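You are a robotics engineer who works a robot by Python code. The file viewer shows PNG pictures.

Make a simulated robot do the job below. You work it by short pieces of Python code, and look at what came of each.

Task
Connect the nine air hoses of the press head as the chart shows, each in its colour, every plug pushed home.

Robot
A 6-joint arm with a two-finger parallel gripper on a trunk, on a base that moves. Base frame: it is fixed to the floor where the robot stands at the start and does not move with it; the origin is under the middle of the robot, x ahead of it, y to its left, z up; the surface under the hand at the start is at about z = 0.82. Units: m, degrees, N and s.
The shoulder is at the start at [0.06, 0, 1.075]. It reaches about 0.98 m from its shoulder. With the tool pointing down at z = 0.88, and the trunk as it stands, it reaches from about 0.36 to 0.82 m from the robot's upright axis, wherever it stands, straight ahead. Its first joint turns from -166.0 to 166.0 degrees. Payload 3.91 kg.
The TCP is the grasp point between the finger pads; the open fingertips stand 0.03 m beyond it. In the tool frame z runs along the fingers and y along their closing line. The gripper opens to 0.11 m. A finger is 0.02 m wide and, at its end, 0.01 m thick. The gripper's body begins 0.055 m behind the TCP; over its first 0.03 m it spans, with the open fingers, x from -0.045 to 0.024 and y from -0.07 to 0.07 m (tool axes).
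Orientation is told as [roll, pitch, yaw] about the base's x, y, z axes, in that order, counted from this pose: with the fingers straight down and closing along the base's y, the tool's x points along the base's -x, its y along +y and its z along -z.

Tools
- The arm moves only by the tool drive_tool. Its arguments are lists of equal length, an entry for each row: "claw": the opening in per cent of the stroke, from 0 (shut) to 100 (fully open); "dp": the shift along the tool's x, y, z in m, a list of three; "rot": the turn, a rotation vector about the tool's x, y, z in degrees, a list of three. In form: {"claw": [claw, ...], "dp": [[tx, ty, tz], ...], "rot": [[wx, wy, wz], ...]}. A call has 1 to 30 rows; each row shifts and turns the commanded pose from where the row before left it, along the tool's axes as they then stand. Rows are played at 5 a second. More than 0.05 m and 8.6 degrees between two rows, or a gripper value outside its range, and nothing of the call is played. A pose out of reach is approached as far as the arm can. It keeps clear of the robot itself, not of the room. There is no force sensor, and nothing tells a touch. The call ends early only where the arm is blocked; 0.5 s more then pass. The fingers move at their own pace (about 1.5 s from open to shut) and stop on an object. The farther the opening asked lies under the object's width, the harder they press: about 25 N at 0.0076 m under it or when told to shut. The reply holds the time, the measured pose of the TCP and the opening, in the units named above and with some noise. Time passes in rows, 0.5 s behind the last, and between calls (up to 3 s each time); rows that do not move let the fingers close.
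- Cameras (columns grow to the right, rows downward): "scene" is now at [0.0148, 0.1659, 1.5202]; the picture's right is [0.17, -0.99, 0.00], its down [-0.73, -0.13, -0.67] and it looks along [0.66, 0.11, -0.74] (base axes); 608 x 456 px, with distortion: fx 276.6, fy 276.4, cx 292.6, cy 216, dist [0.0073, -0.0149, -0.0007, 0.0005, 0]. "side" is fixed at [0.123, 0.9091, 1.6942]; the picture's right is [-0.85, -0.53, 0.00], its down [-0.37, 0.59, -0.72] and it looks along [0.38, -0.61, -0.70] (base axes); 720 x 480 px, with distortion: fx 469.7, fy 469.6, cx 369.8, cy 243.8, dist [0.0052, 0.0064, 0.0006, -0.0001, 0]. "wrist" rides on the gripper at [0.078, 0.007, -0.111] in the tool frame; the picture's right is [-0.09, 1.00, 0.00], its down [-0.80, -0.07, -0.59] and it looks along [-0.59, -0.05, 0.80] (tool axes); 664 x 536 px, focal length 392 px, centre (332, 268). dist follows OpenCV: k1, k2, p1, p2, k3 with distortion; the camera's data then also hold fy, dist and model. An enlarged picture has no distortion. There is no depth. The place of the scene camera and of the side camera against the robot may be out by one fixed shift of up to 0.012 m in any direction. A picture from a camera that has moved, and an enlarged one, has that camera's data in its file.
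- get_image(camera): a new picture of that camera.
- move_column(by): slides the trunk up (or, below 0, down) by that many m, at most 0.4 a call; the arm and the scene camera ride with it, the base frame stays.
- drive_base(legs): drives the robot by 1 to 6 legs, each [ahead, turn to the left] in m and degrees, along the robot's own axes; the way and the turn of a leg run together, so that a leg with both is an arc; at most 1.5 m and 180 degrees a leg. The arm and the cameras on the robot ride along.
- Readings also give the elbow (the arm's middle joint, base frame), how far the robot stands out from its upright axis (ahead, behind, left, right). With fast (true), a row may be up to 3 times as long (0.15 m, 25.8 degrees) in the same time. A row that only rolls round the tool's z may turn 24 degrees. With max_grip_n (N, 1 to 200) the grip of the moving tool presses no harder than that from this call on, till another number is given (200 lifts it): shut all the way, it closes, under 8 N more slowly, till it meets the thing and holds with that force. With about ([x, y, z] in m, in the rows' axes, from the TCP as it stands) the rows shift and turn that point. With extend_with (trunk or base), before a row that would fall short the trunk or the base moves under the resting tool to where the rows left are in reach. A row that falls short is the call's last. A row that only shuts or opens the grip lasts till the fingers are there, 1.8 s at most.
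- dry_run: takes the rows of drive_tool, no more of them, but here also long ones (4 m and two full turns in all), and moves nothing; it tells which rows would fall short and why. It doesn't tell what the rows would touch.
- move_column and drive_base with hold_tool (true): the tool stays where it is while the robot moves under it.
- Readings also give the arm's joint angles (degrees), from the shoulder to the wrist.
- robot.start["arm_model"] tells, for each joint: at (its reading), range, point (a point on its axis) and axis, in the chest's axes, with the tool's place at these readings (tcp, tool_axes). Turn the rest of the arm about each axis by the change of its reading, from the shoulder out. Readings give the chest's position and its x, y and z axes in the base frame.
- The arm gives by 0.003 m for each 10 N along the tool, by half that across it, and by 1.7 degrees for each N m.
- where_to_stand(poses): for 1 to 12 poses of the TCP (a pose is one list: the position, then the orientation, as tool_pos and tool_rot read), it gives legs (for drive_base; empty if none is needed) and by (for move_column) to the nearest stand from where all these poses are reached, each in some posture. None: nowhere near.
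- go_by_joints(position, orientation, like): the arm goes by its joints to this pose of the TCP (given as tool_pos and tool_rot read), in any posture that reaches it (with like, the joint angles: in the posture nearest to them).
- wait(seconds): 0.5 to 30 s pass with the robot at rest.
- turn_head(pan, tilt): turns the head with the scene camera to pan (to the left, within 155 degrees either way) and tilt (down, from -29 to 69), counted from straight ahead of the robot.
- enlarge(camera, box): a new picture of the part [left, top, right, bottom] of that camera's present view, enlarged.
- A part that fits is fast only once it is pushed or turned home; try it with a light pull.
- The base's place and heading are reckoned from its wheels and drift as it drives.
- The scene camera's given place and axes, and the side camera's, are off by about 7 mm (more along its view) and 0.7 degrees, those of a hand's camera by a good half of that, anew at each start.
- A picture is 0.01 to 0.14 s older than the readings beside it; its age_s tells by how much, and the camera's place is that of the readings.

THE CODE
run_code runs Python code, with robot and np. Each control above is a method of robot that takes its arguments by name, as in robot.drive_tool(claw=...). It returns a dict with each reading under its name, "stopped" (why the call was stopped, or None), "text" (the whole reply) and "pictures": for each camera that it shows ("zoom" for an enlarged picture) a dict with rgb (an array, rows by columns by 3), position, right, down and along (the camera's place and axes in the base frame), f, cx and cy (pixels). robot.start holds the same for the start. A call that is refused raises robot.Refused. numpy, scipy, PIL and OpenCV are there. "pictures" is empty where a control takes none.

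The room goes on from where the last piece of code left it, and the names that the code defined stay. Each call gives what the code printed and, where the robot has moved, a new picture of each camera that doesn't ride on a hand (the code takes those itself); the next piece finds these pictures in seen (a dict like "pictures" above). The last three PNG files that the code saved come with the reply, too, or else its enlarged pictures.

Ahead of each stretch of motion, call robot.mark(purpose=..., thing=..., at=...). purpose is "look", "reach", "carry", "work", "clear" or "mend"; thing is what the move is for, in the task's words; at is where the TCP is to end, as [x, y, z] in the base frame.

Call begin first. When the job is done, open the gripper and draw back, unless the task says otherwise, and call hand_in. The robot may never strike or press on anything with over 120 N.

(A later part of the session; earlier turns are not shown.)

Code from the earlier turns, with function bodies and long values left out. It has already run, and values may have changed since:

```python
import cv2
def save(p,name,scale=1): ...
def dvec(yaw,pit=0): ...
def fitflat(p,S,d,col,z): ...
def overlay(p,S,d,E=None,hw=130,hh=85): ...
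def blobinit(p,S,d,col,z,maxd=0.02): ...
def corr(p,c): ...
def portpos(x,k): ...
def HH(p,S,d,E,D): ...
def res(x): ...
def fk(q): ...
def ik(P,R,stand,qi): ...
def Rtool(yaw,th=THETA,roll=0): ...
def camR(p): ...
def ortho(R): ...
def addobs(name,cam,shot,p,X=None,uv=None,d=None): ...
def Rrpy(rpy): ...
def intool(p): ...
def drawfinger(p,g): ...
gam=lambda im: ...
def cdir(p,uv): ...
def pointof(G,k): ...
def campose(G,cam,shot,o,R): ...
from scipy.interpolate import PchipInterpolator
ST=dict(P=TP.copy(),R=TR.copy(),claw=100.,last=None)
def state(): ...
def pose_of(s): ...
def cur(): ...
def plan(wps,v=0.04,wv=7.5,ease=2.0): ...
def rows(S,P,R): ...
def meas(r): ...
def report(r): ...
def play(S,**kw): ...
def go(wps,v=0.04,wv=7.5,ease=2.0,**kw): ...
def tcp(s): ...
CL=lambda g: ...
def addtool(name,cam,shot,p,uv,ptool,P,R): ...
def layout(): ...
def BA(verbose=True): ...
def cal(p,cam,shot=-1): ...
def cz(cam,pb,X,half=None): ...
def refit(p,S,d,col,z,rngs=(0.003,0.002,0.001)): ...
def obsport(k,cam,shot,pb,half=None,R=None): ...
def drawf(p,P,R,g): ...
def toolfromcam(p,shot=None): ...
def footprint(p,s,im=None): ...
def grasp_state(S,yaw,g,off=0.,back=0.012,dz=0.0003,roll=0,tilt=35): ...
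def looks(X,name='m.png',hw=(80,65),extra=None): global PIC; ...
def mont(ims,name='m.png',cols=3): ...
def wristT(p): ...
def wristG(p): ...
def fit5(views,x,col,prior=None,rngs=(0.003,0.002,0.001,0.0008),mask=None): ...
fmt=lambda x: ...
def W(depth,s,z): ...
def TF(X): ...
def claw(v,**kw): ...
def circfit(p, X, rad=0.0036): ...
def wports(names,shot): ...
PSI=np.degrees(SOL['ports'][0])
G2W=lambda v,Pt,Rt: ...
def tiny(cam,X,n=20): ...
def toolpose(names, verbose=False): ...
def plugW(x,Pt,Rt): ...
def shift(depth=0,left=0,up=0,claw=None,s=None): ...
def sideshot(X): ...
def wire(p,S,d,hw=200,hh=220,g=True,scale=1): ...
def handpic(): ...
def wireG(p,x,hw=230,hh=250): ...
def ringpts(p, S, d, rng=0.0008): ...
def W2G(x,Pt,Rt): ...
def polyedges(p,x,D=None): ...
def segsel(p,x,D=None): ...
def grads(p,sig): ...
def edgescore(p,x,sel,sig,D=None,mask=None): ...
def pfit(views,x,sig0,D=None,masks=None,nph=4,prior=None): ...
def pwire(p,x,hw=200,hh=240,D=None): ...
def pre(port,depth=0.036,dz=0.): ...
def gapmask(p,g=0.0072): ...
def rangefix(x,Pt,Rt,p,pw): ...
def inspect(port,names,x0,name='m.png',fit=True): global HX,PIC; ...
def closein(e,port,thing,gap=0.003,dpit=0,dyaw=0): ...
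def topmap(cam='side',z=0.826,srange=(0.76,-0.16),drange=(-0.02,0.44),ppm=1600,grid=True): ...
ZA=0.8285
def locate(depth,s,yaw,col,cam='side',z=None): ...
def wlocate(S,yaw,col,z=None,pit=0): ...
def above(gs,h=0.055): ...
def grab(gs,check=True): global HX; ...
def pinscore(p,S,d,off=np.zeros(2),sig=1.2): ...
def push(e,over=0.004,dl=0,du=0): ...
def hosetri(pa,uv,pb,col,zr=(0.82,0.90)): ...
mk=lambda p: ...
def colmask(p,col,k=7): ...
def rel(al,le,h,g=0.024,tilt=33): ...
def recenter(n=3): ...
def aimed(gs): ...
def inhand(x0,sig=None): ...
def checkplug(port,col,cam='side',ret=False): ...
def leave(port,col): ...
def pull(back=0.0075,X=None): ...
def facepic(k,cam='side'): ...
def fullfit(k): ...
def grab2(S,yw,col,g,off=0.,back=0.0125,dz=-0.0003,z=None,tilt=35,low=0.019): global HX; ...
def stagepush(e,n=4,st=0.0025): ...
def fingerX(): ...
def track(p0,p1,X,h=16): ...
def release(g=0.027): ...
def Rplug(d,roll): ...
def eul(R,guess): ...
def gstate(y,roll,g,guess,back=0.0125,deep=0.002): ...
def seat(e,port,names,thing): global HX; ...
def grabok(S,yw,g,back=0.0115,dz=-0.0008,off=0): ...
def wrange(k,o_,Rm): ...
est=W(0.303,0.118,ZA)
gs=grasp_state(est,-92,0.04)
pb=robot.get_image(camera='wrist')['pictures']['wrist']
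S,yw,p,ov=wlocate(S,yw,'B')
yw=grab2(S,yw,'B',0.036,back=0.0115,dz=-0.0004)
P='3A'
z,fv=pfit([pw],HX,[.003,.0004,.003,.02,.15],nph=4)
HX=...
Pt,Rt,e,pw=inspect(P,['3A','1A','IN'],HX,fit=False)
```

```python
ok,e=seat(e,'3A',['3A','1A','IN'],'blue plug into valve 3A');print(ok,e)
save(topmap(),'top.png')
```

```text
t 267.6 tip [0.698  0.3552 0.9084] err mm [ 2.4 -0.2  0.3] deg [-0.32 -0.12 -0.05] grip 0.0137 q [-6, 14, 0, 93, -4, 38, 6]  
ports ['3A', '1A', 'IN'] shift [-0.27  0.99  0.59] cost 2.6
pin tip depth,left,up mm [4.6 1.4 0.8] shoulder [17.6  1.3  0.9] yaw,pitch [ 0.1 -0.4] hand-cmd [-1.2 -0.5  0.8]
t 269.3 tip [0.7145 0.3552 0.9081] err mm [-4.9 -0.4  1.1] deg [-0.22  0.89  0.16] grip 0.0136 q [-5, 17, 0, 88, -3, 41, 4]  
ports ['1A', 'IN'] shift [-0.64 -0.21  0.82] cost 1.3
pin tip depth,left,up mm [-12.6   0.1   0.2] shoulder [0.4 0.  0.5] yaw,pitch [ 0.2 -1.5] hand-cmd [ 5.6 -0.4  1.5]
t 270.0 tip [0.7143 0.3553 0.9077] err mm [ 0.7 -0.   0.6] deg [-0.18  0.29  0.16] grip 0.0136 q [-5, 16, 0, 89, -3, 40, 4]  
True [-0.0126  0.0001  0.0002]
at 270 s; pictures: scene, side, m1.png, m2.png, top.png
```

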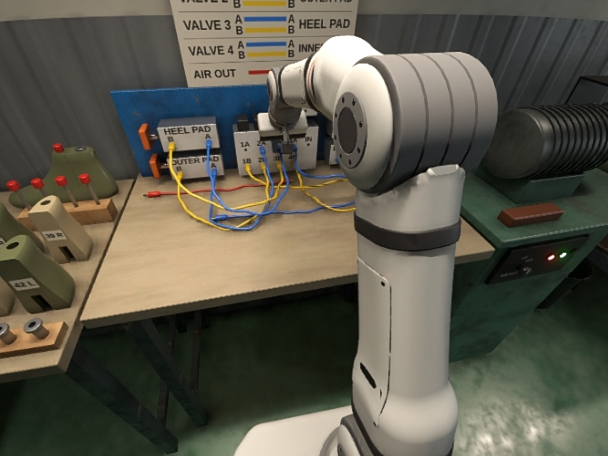

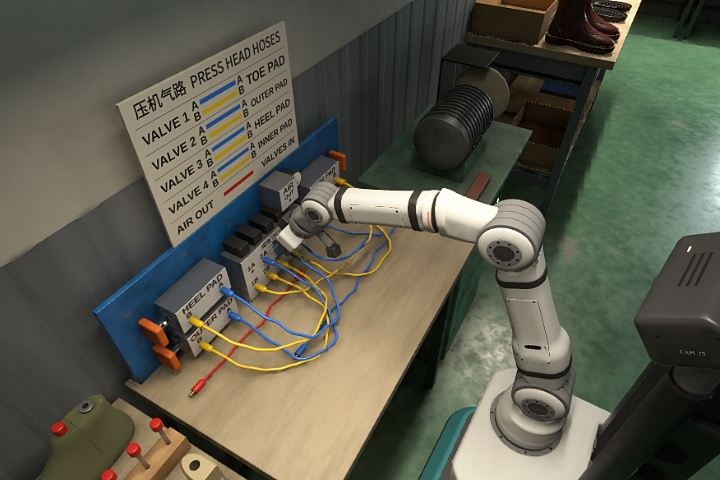

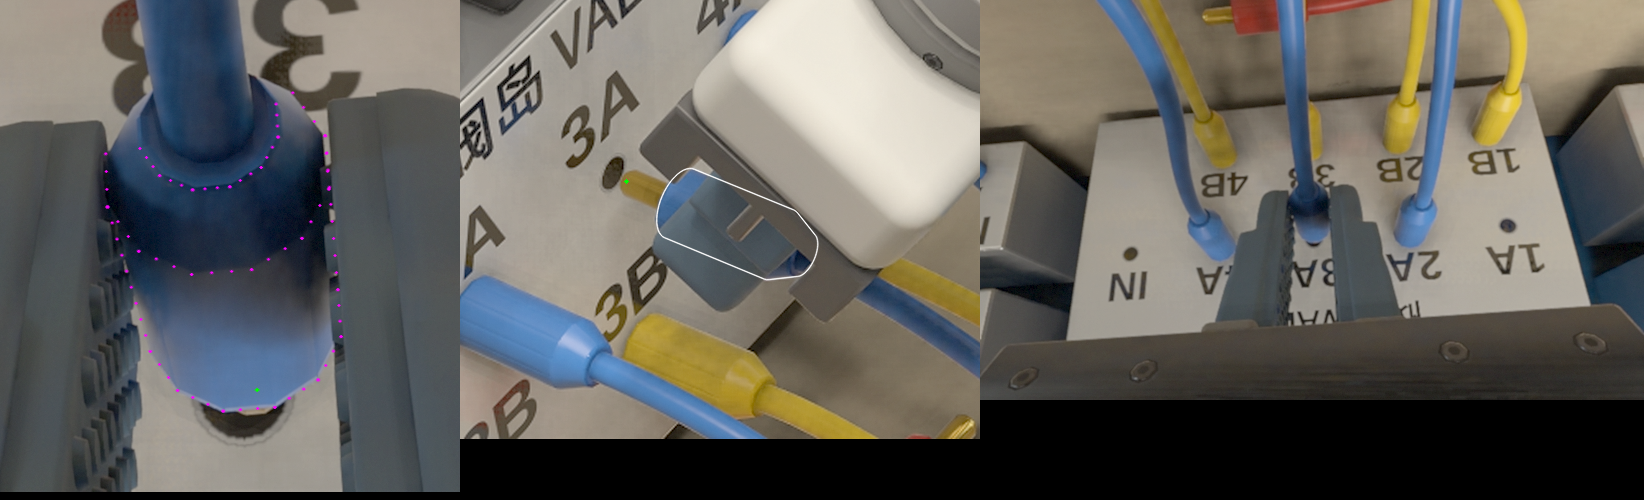

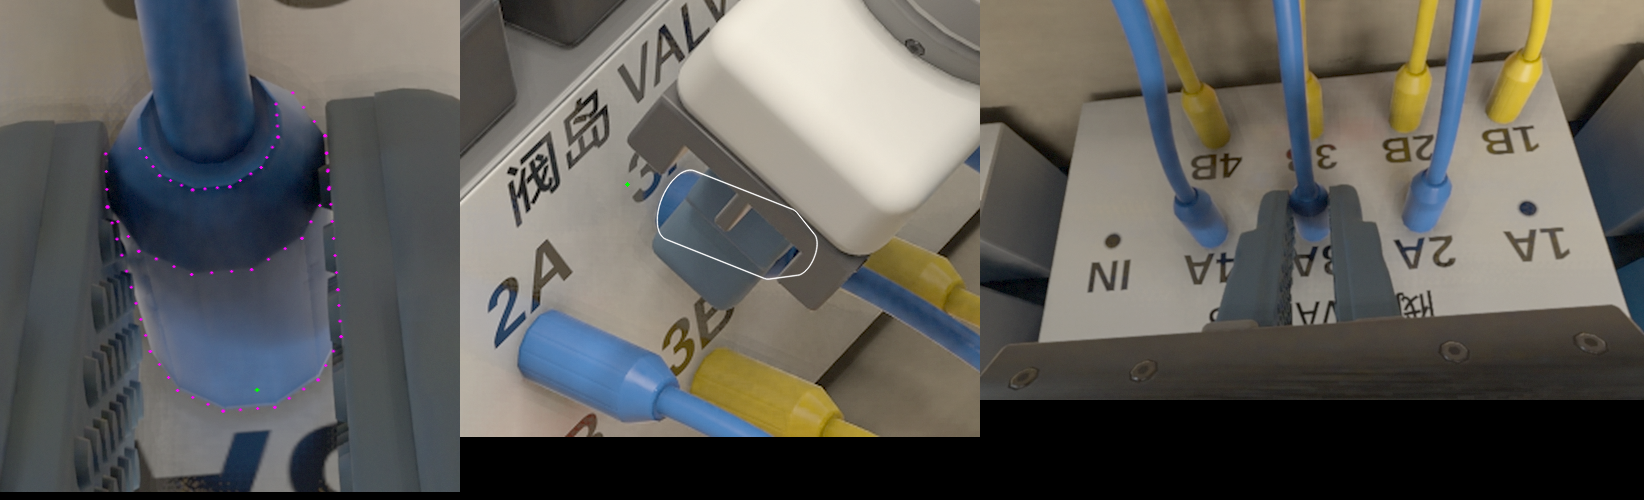

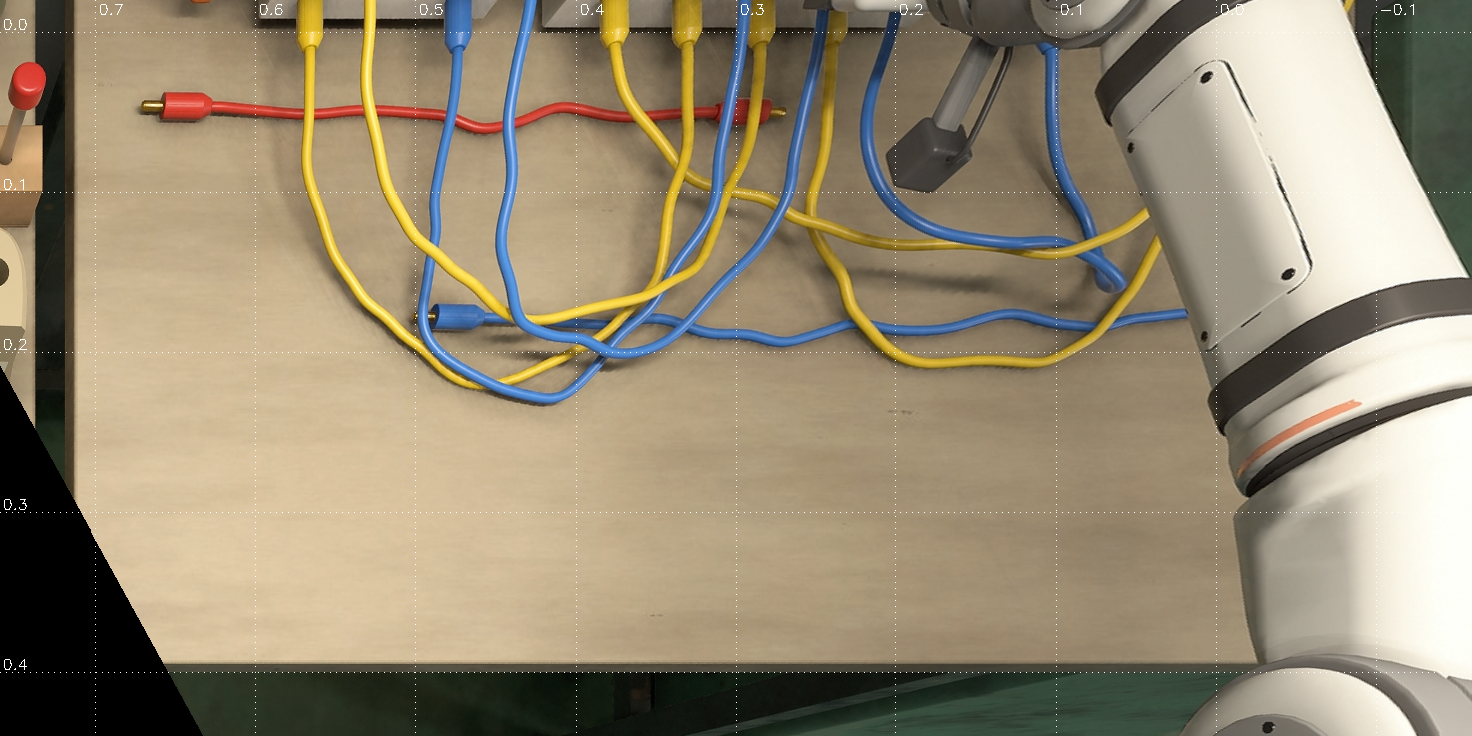

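```python
import time
def rodsim(X0,path,ell=0.12,Wp=0.25,mu=0.6,sub=0.012,floor=None,keep=False):
    # table frame (depth,s,h); path rows: depth,s,h of the held shoulder, heading (deg, 0 = to the wall, + = left), pitch
    X=X0.copy();n=len(X);l=np.linalg.norm(np.diff(X,axis=0),axis=1);EI=ell**3
    m=np.r_[0,(l[:-1]+l[1:])/2,l[-1]/2].copy();m[-1]+=Wp*0.65;m[-2]+=Wp*0.35;rad=np.full(n,0.003);rad[-2:]=0.0075
    B=np.zeros((n-2,n))
    for i in range(n-2):
        lv=(l[i]*(i>0)+l[i+1]*(i<n-3))/2;B[i,i:i+3]=np.sqrt(EI/lv)*np.array([1/l[i],-1/l[i]-1/l[i+1],1/l[i+1]])
    K=np.kron(B.T@B,np.eye(3));ks=4e3;kz=300.;eps=3e-4;fr=np.arange(6,3*n);path=np.array(path,float);out=[]
    u=np.r_[0,np.cumsum(np.maximum(np.linalg.norm(np.diff(path[:,:3],axis=0),axis=1),abs(np.diff(path[:,3]))/250)+1e-6)]
    I=PchipInterpolator(u,path,axis=0);N=m.copy()*(X[:,2]<rad+0.001)
    for q in I(np.linspace(0,u[-1],int(u[-1]/sub)+2)):
        a=np.radians(q[3]);pt=np.radians(q[4]) if len(q)>4 else 0;d=np.array([-np.cos(a)*np.cos(pt),np.sin(a)*np.cos(pt),np.sin(pt)])
        Xp=X.copy();X[0]=q[:3];X[1]=q[:3]-l[0]*d
        g0=rad+(floor(X) if floor else 0)
        def E(X):
            e=np.linalg.norm(np.diff(X,axis=0),axis=1);v=X.ravel();dd=np.sqrt(((X-Xp)[:,:2]**2).sum(1)+eps**2)
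            return v@K@v/2+ks/2*((e-l)**2).sum()+m@X[:,2]+kz/2*(np.minimum(0,X[:,2]-g0)**2).sum()+mu*N@dd+0.3/2*(m[:,None]*(X-Xp)**2).sum()
        for outer in range(3):
            for it in range(25):
                e=np.diff(X,axis=0);L=np.linalg.norm(e,axis=1);t=e/L[:,None];T=ks*(L-l)
                G=(K@X.ravel()).reshape(n,3);G[1:]+=T[:,None]*t;G[:-1]-=T[:,None]*t;G[:,2]+=m+kz*np.minimum(0,X[:,2]-g0);G+=0.3*m[:,None]*(X-Xp)
                dx=(X-Xp)[:,:2];dd=np.sqrt((dx**2).sum(1)+eps**2);G[:,:2]+=(mu*N/dd)[:,None]*dx
                H=K.copy().reshape(n,3,n,3);tt=t[:,:,None]*t[:,None,:];He=ks*tt+(np.maximum(T,0)/L)[:,None,None]*(np.eye(3)-tt);i_=np.arange(n-1)
                H[i_,:,i_,:]+=He;H[i_+1,:,i_+1,:]+=He;H[i_,:,i_+1,:]-=He;H[i_+1,:,i_,:]-=He;j=np.arange(n)
                Hd=np.zeros((n,3,3));Hd[:,0,0]=Hd[:,1,1]=mu*N/dd;Hd[:,:2,:2]-=0.7*(mu*N/dd**3)[:,None,None]*dx[:,:,None]*dx[:,None,:];Hd[:,2,2]=kz*(X[:,2]<g0+1e-5);Hd+=0.3*m[:,None,None]*np.eye(3);H[j,:,j,:]+=Hd
                st=np.zeros(3*n);st[6:]=-np.linalg.solve(H.reshape(3*n,3*n)[6:,6:],G.ravel()[6:]);st=st.reshape(n,3);E0=E(X);al=1
                while E(X+al*st)>E0 and al>1e-3: al/=2
                X=X+al*st
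                if abs(st).max()<3e-5: break
            N=0.4*N+0.6*kz*np.maximum(0,g0-X[:,2])
        if keep: out.append(X.copy())
    return out if keep else X
def lay(pts,L=0.57,ns=20):
    pts=np.array(pts,float);u=np.r_[0,np.cumsum(np.linalg.norm(np.diff(pts,axis=0),axis=1))]
    uu=np.r_[0,np.linspace(0.03,u[-1]-0.03,ns+1),u[-1]];X=np.c_[PchipInterpolator(u,pts,axis=0)(uu),np.full(len(uu),0.003)];X[:2,2]=X[-2:,2]=0.0075;return X
def endof(X):
    d=X[-1]-X[-2];return np.round(X[-1],3),round(float(np.degrees(np.arctan2(d[1],-d[0]))),0)
def sh(depth,s,h,yaw,pit=0):
    a=np.radians(yaw-PSI);return [depth-0.012*np.cos(a),s+0.012*np.sin(a),h,yaw-PSI,pit]
EV={'Y3':(lay([(0.267,0.629),(0.275,0.45),(0.278,0.25),(0.282,0.07)]),[sh(0.267,0.617,0.0075,91.7),sh(0.267,0.617,0.047,91.7),sh(0.315,0.665,0.149,88),sh(0.31,0.70,0.229,72),sh(0.19,0.665,0.209,38),sh(0.11,0.605,0.149,12),sh(0.072,0.578,0.121,PSI),sh(0.012,0.578,0.117,PSI)],(0.2446,0.2304,-71)),
 'B3':(lay([(0.232,0.544),(0.237,0.42),(0.255,0.29),(0.29,0.14),(0.30,-0.014)]),[sh(0.232,0.532,0.0075,92),sh(0.244,0.537,0.047,92),sh(0.30,0.565,0.129,88),sh(0.30,0.575,0.2,70),sh(0.19,0.55,0.2,36),sh(0.11,0.508,0.149,12),sh(0.072,0.489,0.12,PSI),sh(0.012,0.489,0.117,PSI)],(0.3097,0.1176,-101))}
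t0=time.time()
for ell in(0.07,0.10,0.14):
  for Wp in(0.1,0.3):
    for mu in(0.5,):
      print(ell,Wp,mu,[endof(rodsim(v[0],v[1],ell,Wp,mu)) for v in EV.values()],round(time.time()-t0,1))
print([v[2] for v in EV.values()])
```

```text
0.07 0.1 0.5 [(array([0.286, 0.255, 0.007]), -82.0), (array([0.294, 0.111, 0.007]), -90.0)] 0.4
0.07 0.3 0.5 [(array([0.289, 0.243, 0.007]), -84.0), (array([0.296, 0.099, 0.007]), -90.0)] 0.8
0.1 0.1 0.5 [(array([0.289, 0.246, 0.007]), -81.0), (array([0.3  , 0.105, 0.007]), -97.0)] 1.2
0.1 0.3 0.5 [(array([0.29 , 0.235, 0.007]), -83.0), (array([0.3  , 0.097, 0.007]), -96.0)] 1.5
0.14 0.1 0.5 [(array([0.303, 0.229, 0.008]), -92.0), (array([0.31 , 0.099, 0.008]), -105.0)] 1.8
0.14 0.3 0.5 [(array([0.299, 0.225, 0.007]), -90.0), (array([0.308, 0.092, 0.007]), -106.0)] 2.1
[(0.2446, 0.2304, -71), (0.3097, 0.1176, -101)]
at 270 s; pictures: none, as the robot has not moved
```

```python
B2=lay([(0.163,-0.073),(0.18,0.07),(0.186,0.25),(0.18,0.40),(0.178,0.489)])
def mk(mid): return [sh(0.164,-0.061,0.0075,-84),sh(0.175,-0.064,0.04,-86)]+[sh(*m) for m in mid]+[sh(0.072,0.13,0.121,PSI),sh(0.012,0.13,0.117,PSI)]
PAR=[(0.08,0.2,0.6),(0.11,0.15,0.5),(0.14,0.15,0.4)]
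def draw(runs,name):
    ims=[]
    for out in runs:
        im=np.full((420,660,3),255,np.uint8);f=lambda X:np.round(np.c_[(0.72-X[:,1])*600,(X[:,0]+0.02)*600]).astype(np.int32)
        cv2.polylines(im,[f(np.array([[0,0.71],[0.393,0.71],[0.393,-0.097],[0,-0.097]]))],True,(0,0,0),1)
        for lp in([(0,.578),(.15,.56),(.235,.44),(.21,.35),(0,.3)],[(0,.265),(.13,.26),(.207,.19),(.205,.1),(.13,.04),(0,.04)]): cv2.polylines(im,[f(np.array(lp))],False,(220,180,0),1)
        for i,X in enumerate(out):
            if i%8==0: cv2.polylines(im,[f(X)],False,(170,170,230),1,cv2.LINE_AA)
        cv2.polylines(im,[f(np.array([X[-1] for X in out]))],False,(255,0,0),1,cv2.LINE_AA);cv2.polylines(im,[f(out[-1])],False,(0,0,200),2,cv2.LINE_AA);ims.append(im)
    mont(ims,name,3)
C={'A':[(0.33,-0.11,0.08,-104),(0.42,-0.09,0.25,-100),(0.34,0.02,0.36,-65),(0.18,0.10,0.28,-25)],
   'B':[(0.33,-0.11,0.08,-104),(0.45,-0.02,0.25,-105),(0.42,0.10,0.40,-75),(0.22,0.08,0.36,-45),(0.12,0.09,0.2,-15)],
   'C':[(0.33,-0.12,0.08,-104),(0.46,-0.16,0.15,-105),(0.36,-0.12,0.22,-80),(0.18,0.0,0.2,-45),(0.10,0.09,0.15,-15)]}
runs=[]
for k,mid in C.items():
    for pr in PAR:
        out=rodsim(B2,mk(mid),*pr,keep=True);runs.append(out);print(k,pr,endof(out[-1]),'max depth on table',max(X[X[:,2]<0.012,0].max() if (X[:,2]<0.012).any() else 0 for X in out).round(3))
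draw(runs,'sim.png')
```

```text
A (0.08, 0.2, 0.6) (array([0.212, 0.305, 0.007]), 52.0) max depth on table 0.307
A (0.11, 0.15, 0.5) (array([0.209, 0.309, 0.007]), 34.0) max depth on table 0.334
A (0.14, 0.15, 0.4) (array([0.337, 0.433, 0.007]), 92.0) max depth on table 0.343
B (0.08, 0.2, 0.6) (array([0.22 , 0.337, 0.007]), 67.0) max depth on table 0.292
B (0.11, 0.15, 0.5) (array([0.214, 0.335, 0.007]), 50.0) max depth on table 0.304
B (0.14, 0.15, 0.4) (array([0.327, 0.434, 0.007]), 89.0) max depth on table 0.335
C (0.08, 0.2, 0.6) (array([0.213, 0.284, 0.007]), 48.0) max depth on table 0.34
C (0.11, 0.15, 0.5) (array([0.207, 0.287, 0.007]), 38.0) max depth on table 0.336
C (0.14, 0.15, 0.4) (array([0.304, 0.442, 0.007]), 84.0) max depth on table 0.339
at 270 s; pictures: sim.png
```

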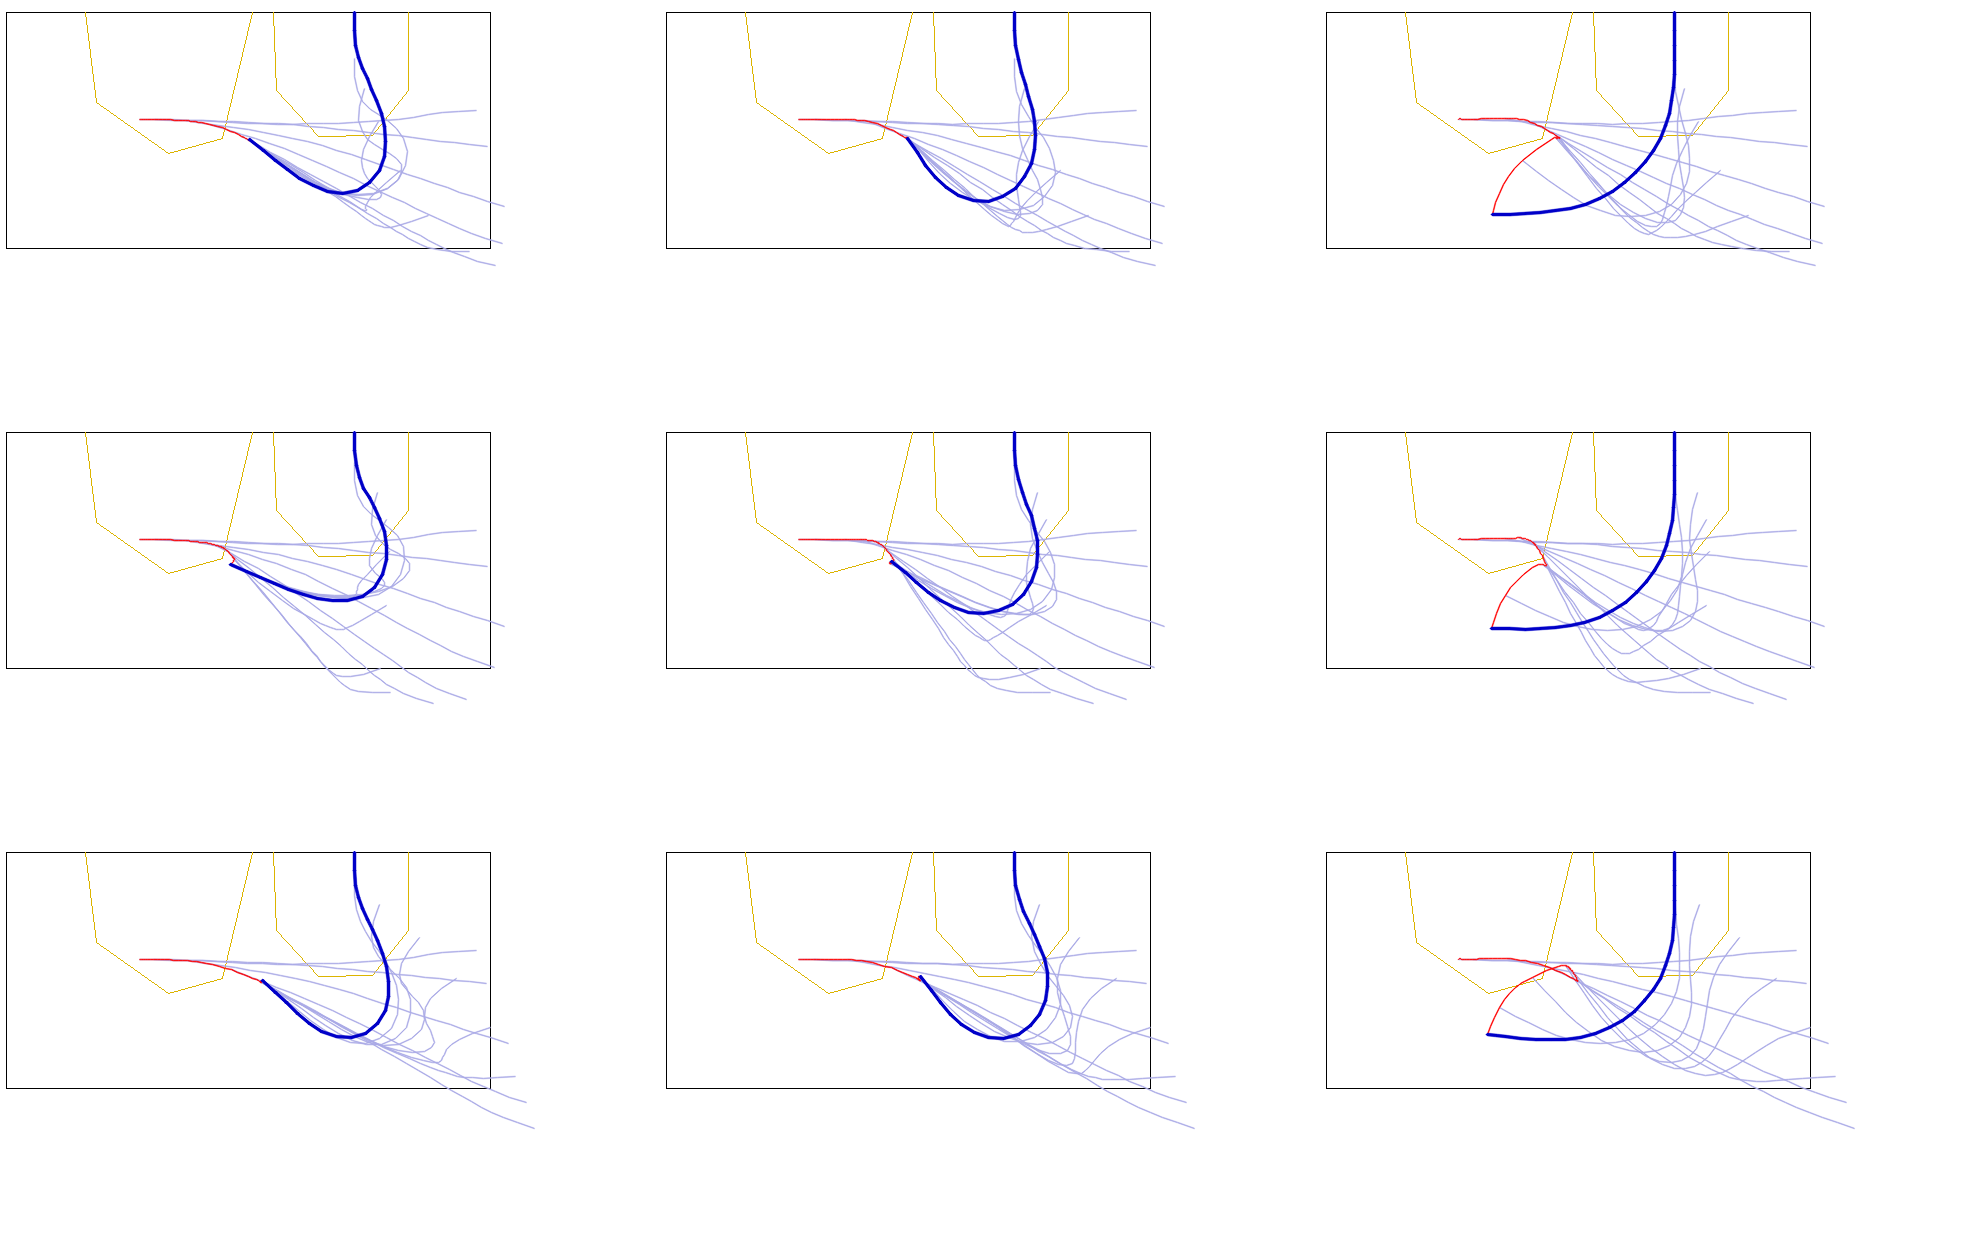

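```python
LP=[np.array([(0,.60),(.15,.57),(.24,.47),(.24,.40),(.21,.345),(.1,.30),(0,.29)],np.float32),np.array([(0,.275),(.13,.27),(.21,.20),(.21,.09),(.13,.03),(0,.03)],np.float32)]
def clr(x): return min(-cv2.pointPolygonTest(q*1000,(float(x[0]*1000),float(x[1]*1000)),True) for q in LP)/1000
PAR=[(0.09,0.2,0.6),(0.12,0.15,0.5),(0.13,0.15,0.4),(0.15,0.15,0.4)]
def cost(v,verbose=False):
    mid=[(0.33,-0.11,0.08,-104)]+[tuple(r) for r in v.reshape(-1,4)];pth=np.array(mk(mid));c=np.linalg.norm(np.diff(pth[:,:3],axis=0),axis=1).sum()*0.5+abs(np.diff(pth[:,3])).sum()/600;R=[]
    for pr in PAR:
        out=rodsim(B2,pth,*pr,sub=0.025,keep=True);R.append(out);tip=np.array([X[-1] for X in out]);cl=np.array([clr(x) for x in tip])
        i0=np.argmax(cl>0.01) if (cl>0.01).any() else len(cl)-1;i1=max(i0,int(len(cl)*0.55))
        Xe=out[-1];ce=min(clr(Xe[-1]),clr(Xe[-2]));md=max(X[-3:,0].max() for X in out)
        c+=6*max(0,0.025-cl[i1:].min())+10*max(0,0.055-ce)+12*max(0,md-0.345)
        if verbose: print(pr,endof(Xe),'clear',round(ce,3),round(cl[i1:].min(),3),'maxdepth',round(md,3))
    return (c,R) if verbose else c
lo=np.array([[0.3,-0.2,0.1,-125],[0.25,-0.15,0.15,-110],[0.12,-0.05,0.13,-70]]).ravel();hi=np.array([[0.52,0.0,0.4,-70],[0.44,0.25,0.44,-20],[0.28,0.3,0.36,10]]).ravel()
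rng=np.random.default_rng(0);mu_=(lo+hi)/2;sg=(hi-lo)/3.5;t0=time.time();best=(9e9,None)
for it in range(7):
    V=np.clip(mu_+sg*rng.standard_normal((22,12)),lo,hi);cs=np.array([cost(v) for v in V]);o=np.argsort(cs)
    if cs[o[0]]<best[0]: best=(cs[o[0]],V[o[0]])
    el=np.vstack([V[o[:5]],best[1]]);mu_=el.mean(0);sg=0.5*sg+0.5*el.std(0);print(it,round(best[0],3),round(time.time()-t0))
    if time.time()-t0>150: break
print(np.round(best[1].reshape(-1,4),2));c,R=cost(best[1],True);draw(R,'sim.png')
```

```text
0 1.116 32
1 1.116 62
2 0.963 92
3 0.963 119
4 0.874 146
5 0.874 173
[[  0.45  -0.03   0.34 -96.25]
 [  0.3   -0.05   0.27 -31.28]
 [  0.15   0.04   0.14 -30.64]]
(0.09, 0.2, 0.6) (array([0.236, 0.283, 0.007]), 39.0) clear 0.068 0.066 maxdepth 0.279
(0.12, 0.15, 0.5) (array([0.282, 0.333, 0.007]), 61.0) clear 0.069 0.053 maxdepth 0.309
(0.13, 0.15, 0.4) (array([0.347, 0.407, 0.007]), 90.0) clear 0.107 0.027 maxdepth 0.347
(0.15, 0.15, 0.4) (array([0.31 , 0.484, 0.007]), 95.0) clear 0.067 0.009 maxdepth 0.311
at 270 s; pictures: sim.png
```

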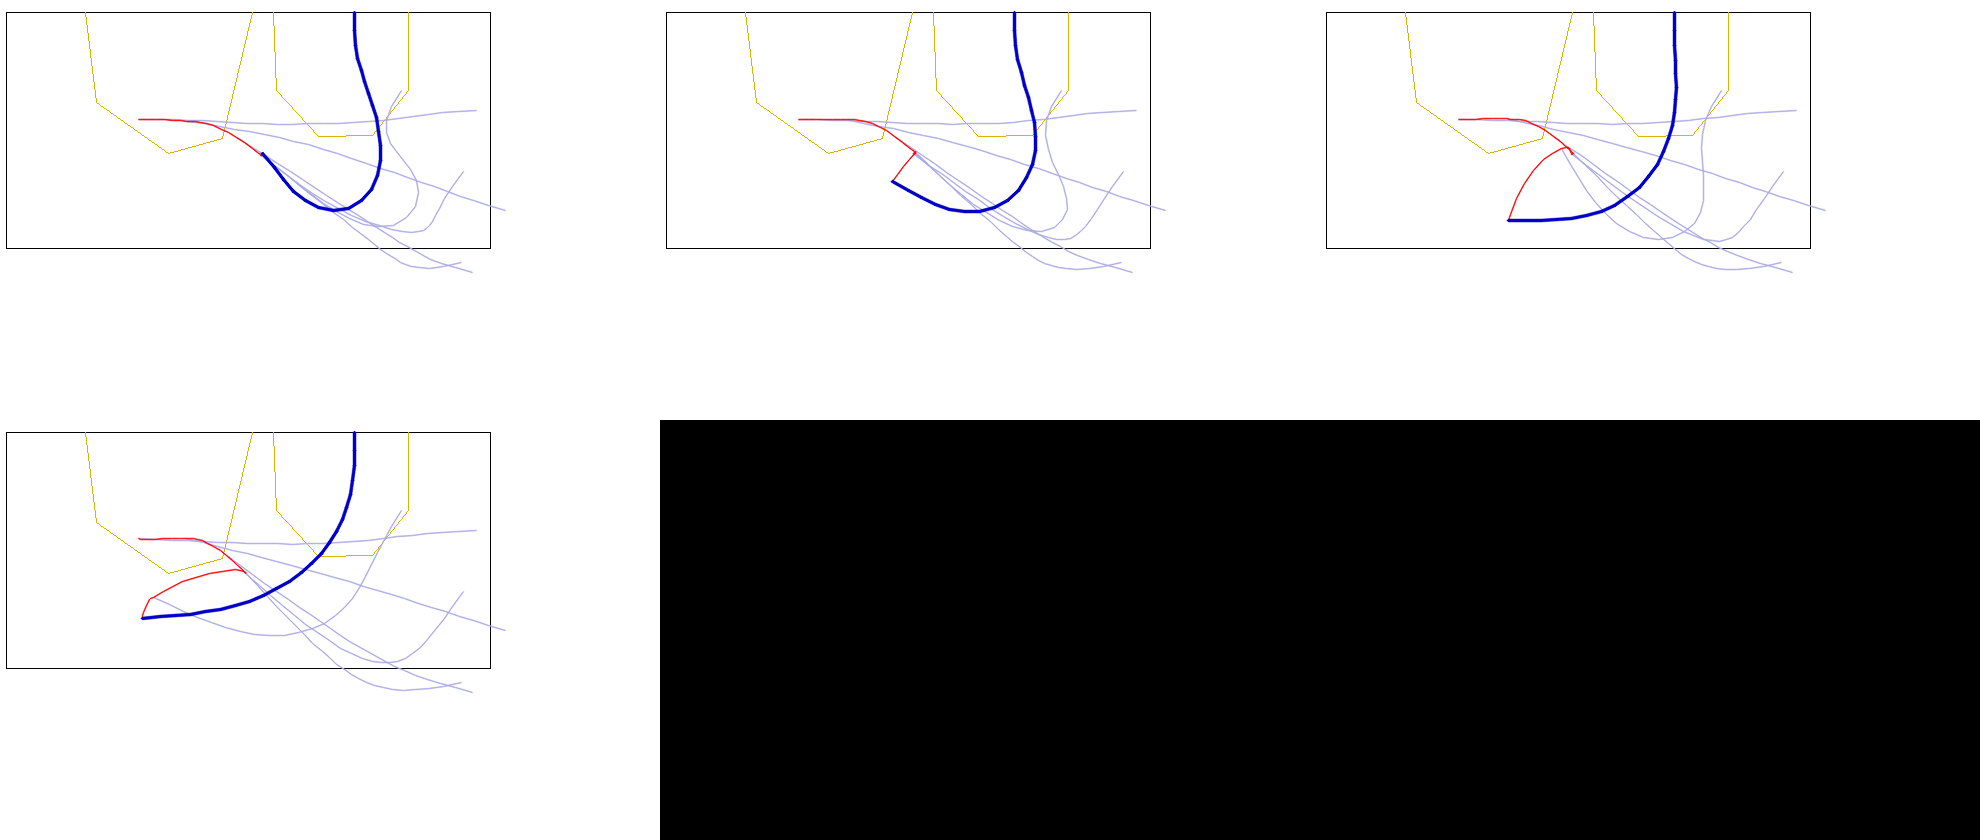

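```python
leave('valve 3A','blue')
est=W(0.163,-0.072,ZA);gs=grasp_state(est,-80,0.036)
robot.mark(purpose='reach',thing='blue hose, plug for toe pad A',at=tcp(gs))
go([shift(0.012,0,0.025),shift(0.05,-0.005,0.07),[*W(0.14,0.18,1.0),-28,35,0,CL(0.032)],[*W(0.17,0.0,0.96),-68,35,0,CL(0.036)],above(gs,0.05)],v=0.042,ease=2.5)
S,yw,p,ov=wlocate(est,-80,'B');gs=grasp_state(S,yw,0.036);print(TF(S))
pb=robot.get_image(camera='wrist')['pictures']['wrist']
mont([footprint(p,gs),ov,checkplug('3A','B'),pb['rgb']],'m.png')
```

```text
t 271.1 tip [0.7158 0.3535 0.9076] err mm [ 2.  -1.7  0.3] deg [-0.24 -0.12 -0.1 ] grip 0.0275 q [-5, 16, 0, 90, -3, 39, 5]  
t 275.0 tip [ 0.5884 -0.0238  0.8786] err mm [ 1.7 -0.7 -0.2] deg [-0.01  0.08 -0.06] grip 0.0357 q [21, 19, 0, 90, -36, 58, 77]  
wrist: moved by [-1.8  7.8 -0.5] yaw -79.4 -2.25 | free fit z 0.8275 pitch -0.1 -2.31
hand-cmd [2.5 0.3 0.5]
[ 0.1643 -0.0641  0.828 ]
3A gap at shoulder -0.2 mm (score 2.64)
at 275 s; pictures: scene, side, m.png
```

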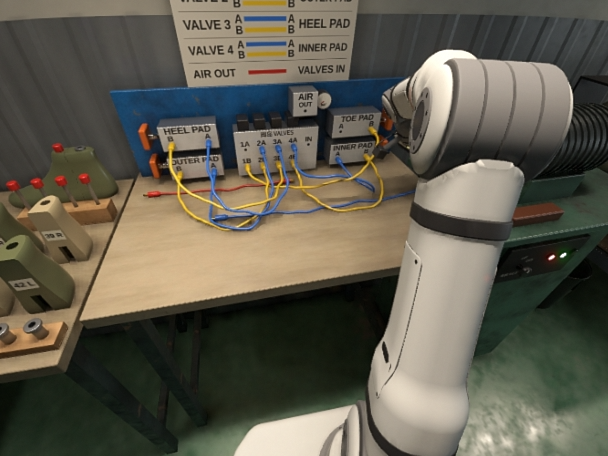

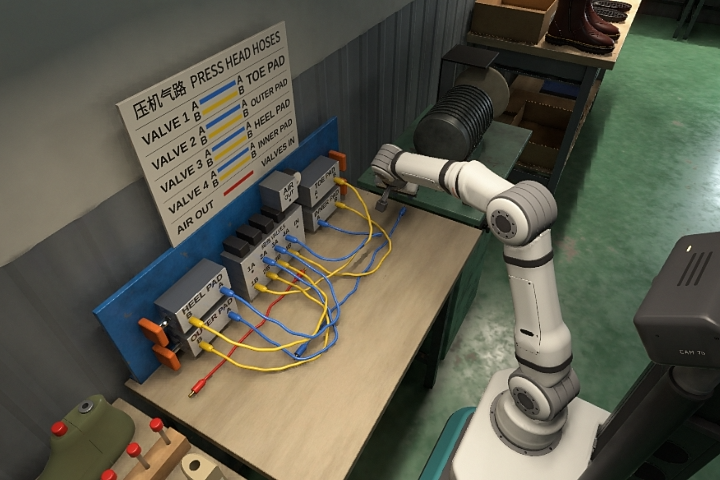

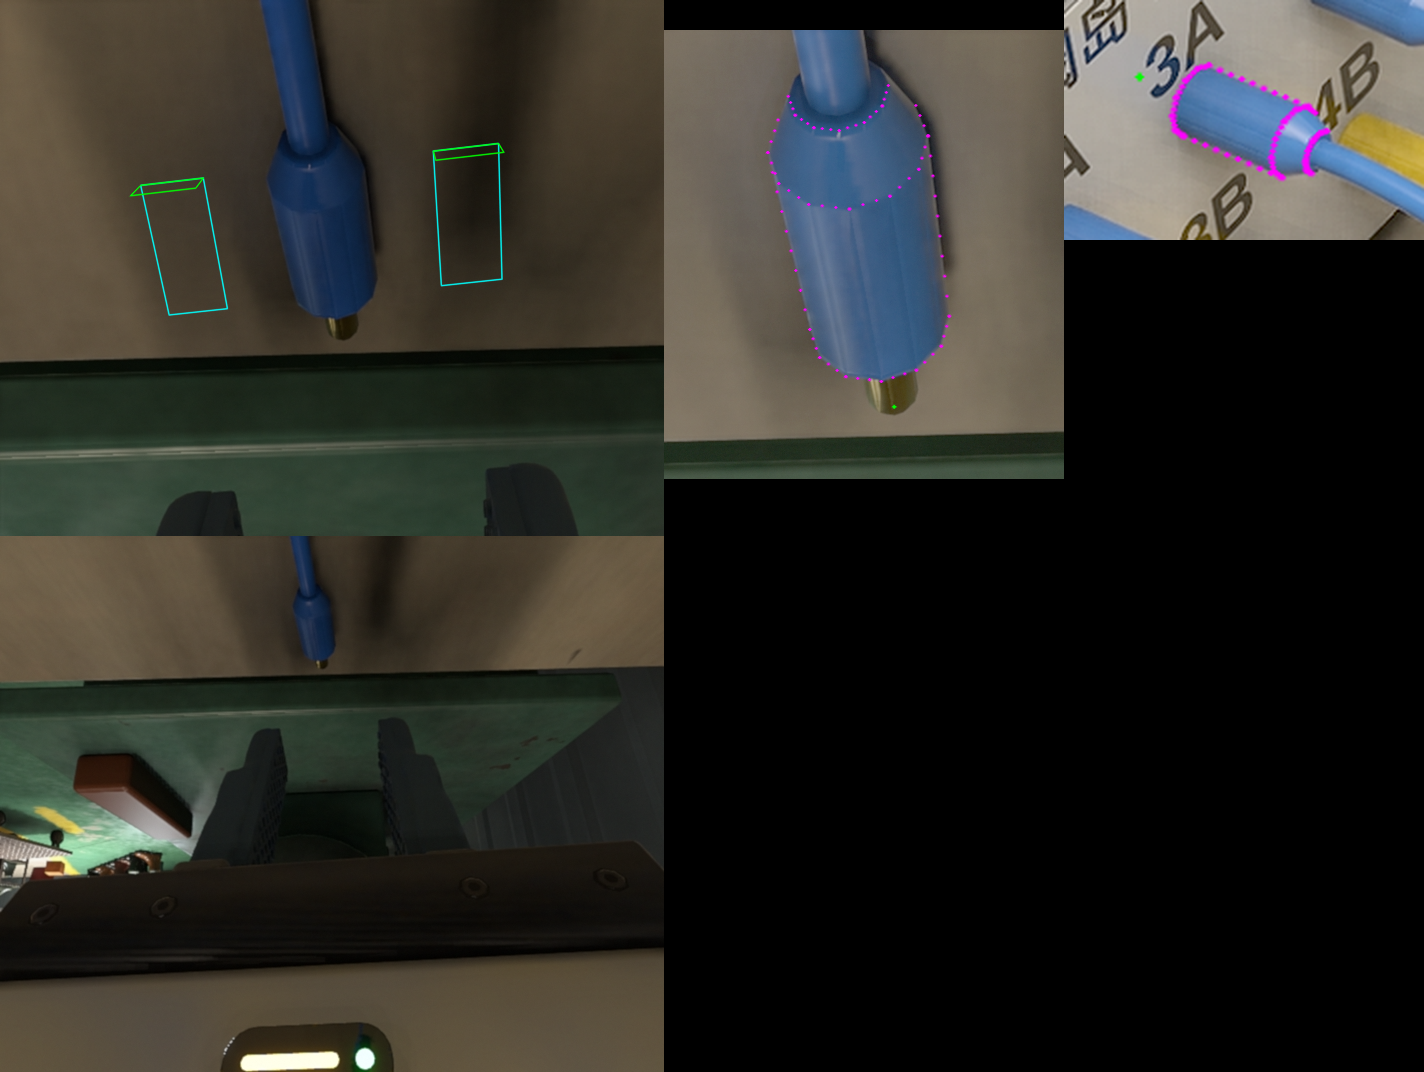

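```python
yw=grab2(S,yw,'B',0.034,back=0.0115,dz=-0.0004)
pw=handpic();z,fv=pfit([pw],HX,[.003,.0004,.003,.02,.15],nph=4);print(fmt(z),fv)
H0=0.821
def wp(d_,s_,h_,yaw,tilt=35): return [*W(d_,s_,H0+h_),yaw,tilt,0,0]
W1=[wp(0.178,-0.058,0.035,-84),wp(0.33,-0.105,0.075,-104),wp(0.45,-0.03,0.34,-96)]
W2=[wp(0.30,-0.04,0.28,-36),wp(0.16,0.055,0.175,-22),pre('TA',0.078,0.012),pre('TA',0.054),pre('TA',0.037,-0.001)]
Sx=plan(W1+W2,0.04,7.5,2);print(len(Sx))
a_,_,_=rows(Sx[::2],ST['P'],ST['R']);r=robot.dry_run(**a_);print(r['text'][:1500])
```

```text
t 276.3 tip [ 0.5863 -0.0181  0.8469] err mm [ 1.6 -2.3  0.3] deg [-0.01  0.08 -0.33] grip 0.0345 q [20, 19, 0, 94, -38, 54, 80]  
wrist: moved by [-1.1  2.2 -0.4] yaw -79.4 -1.97 | free fit z 0.8264 pitch 0.2 -2.16
hand-cmd [ 2.1 -0.   0.2]
t 277.5 tip [ 0.5842 -0.0162  0.828 ] err mm [ 2.7 -2.7  1. ] deg [-0.01  0.08 -0.38] grip 0.0345 q [20, 20, 0, 97, -40, 52, 83]  
t 278.2 tip [ 0.5842 -0.0162  0.8277] err mm [ 2.7 -2.7  0.7] deg [-0.01  0.08 -0.38] grip 0.0136 q [20, 20, 0, 97, -40, 52, 83]  
in hand [11.6  0.1 -0.5  0.4  0.4] -0.92
[14.3 -0.1 -1.7  0.2 -0.2] -2.0549711958162793
33
every row is in reach
at 278 s; pictures: scene, side, m0.png
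```

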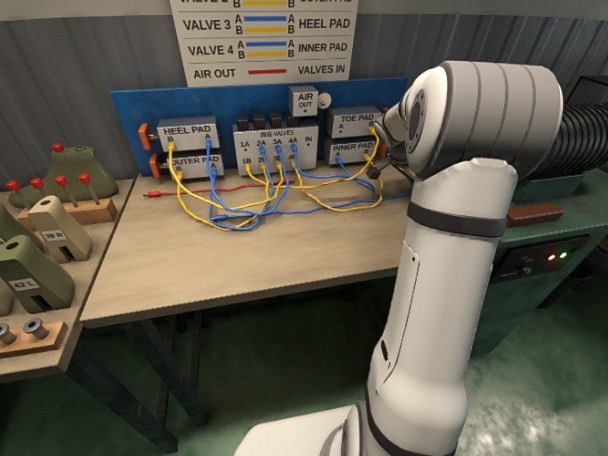

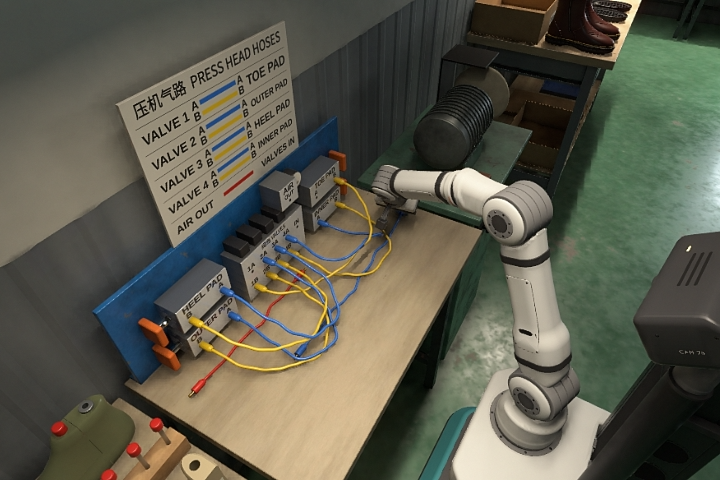

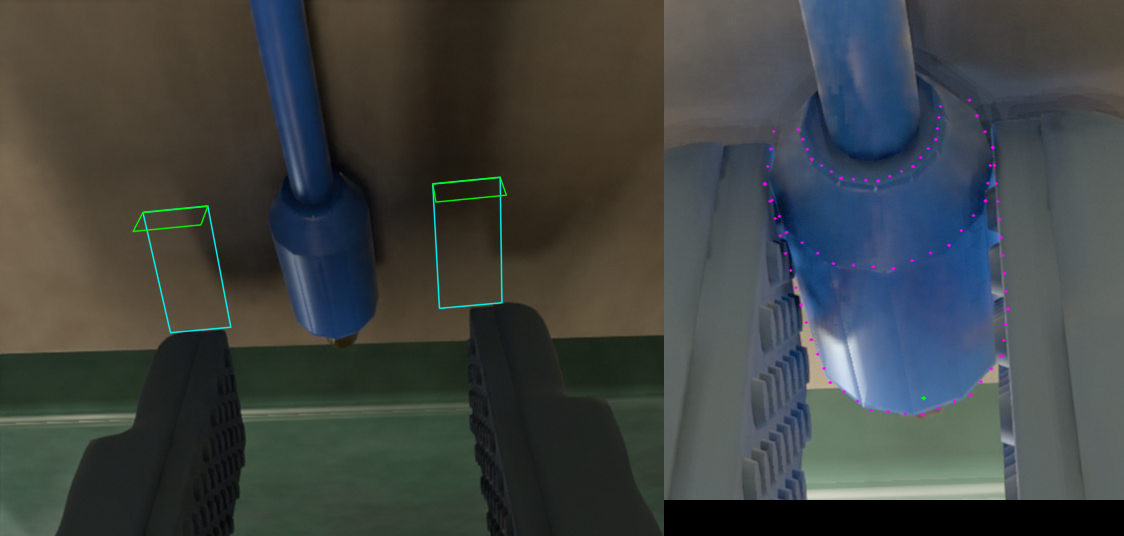

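```python
HX=(z+HX)/2
robot.mark(purpose='carry',thing='blue hose, plug for toe pad A',at=tcp(np.array(pre('TA',0.037))))
go([wp(0.178,-0.056,0.035,-84),wp(0.33,-0.095,0.07,-104),wp(0.385,-0.085,0.14,-104)],v=0.032,ease=2)
save(topmap(),'top.png')
```

```text
t 280.8 tip [ 0.3675 -0.0636  0.9609] err mm [-0.6 -1.7 -0.1] deg [-0.04 -0.16 -0.29] grip 0.0137 q [35, -2, 0, 104, -35, 69, 81]
at 281 s; pictures: scene, side, top.png
```

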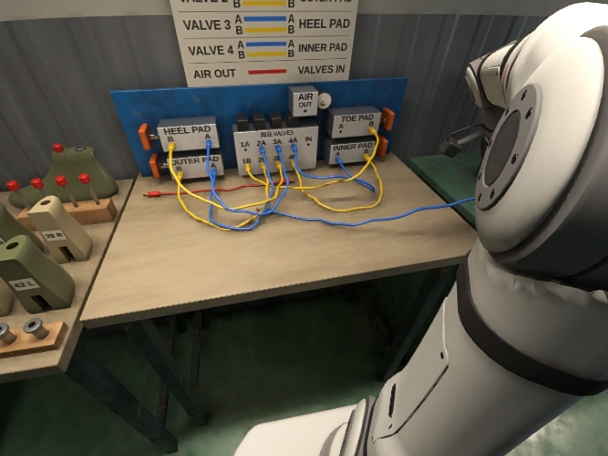

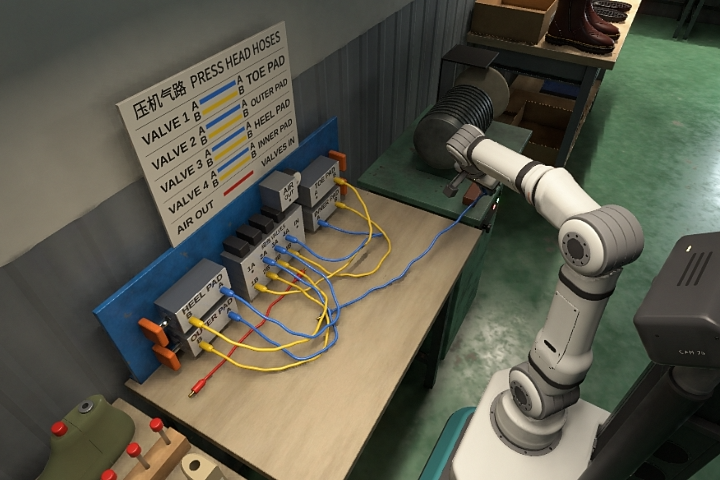

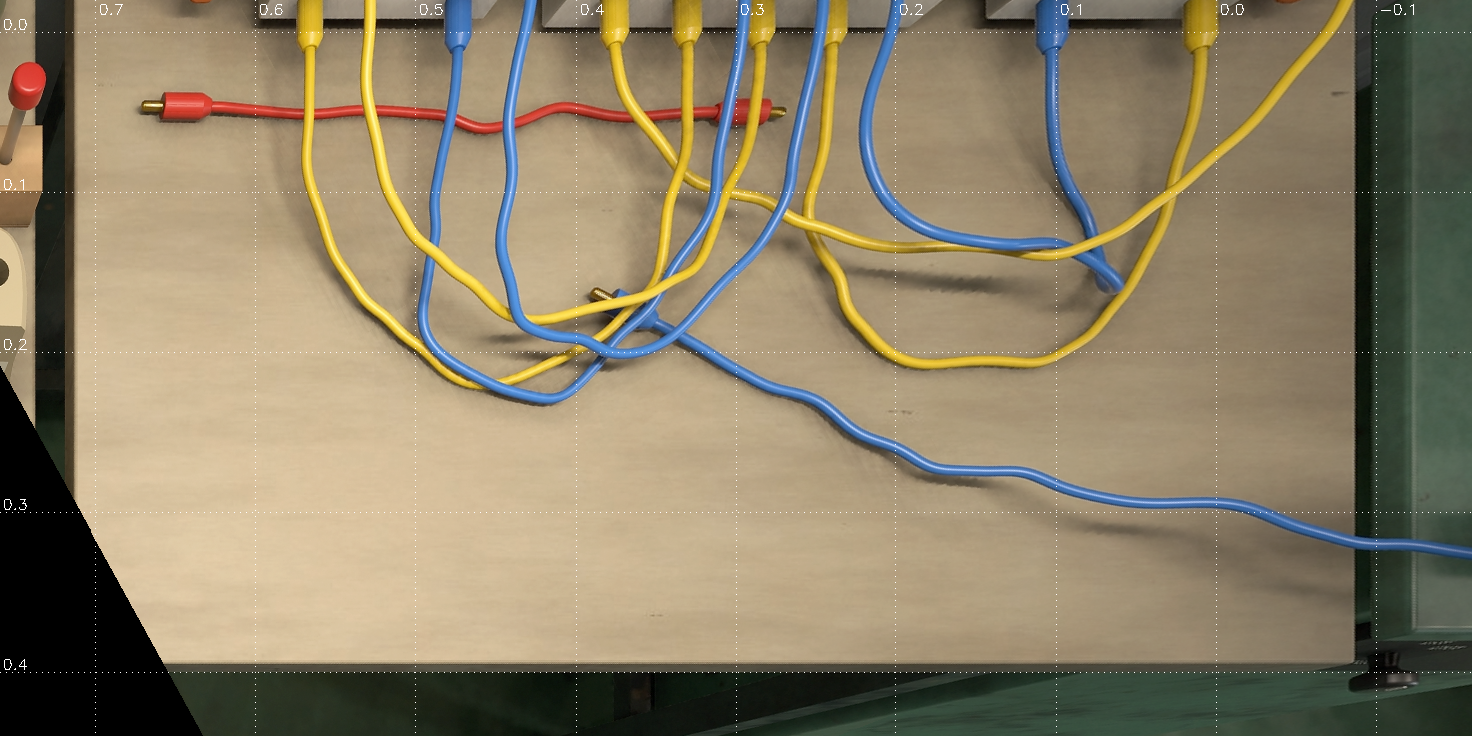

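```python
Wk=[wp(0.44,-0.075,0.25,-100),wp(0.465,-0.05,0.35,-94)]
a_,_,_=rows(plan(Wk,0.04,7.5,2),ST['P'],ST['R']);r=robot.dry_run(**a_);print(r['text'][:600])
if 'every row is in reach' in r['text']:
    go(Wk,v=0.034,ease=2)
    save(topmap(),'top.png')
```

```text
every row is in reach
t 283.0 tip [ 0.2864 -0.0316  1.1708] err mm [ 0.4  0.3 -0.2] deg [ 0.19 -0.18 -0.59] grip 0.0136 q [40, -11, 0, 79, -28, 90, 50]
at 284 s; pictures: scene, side, top.png
```

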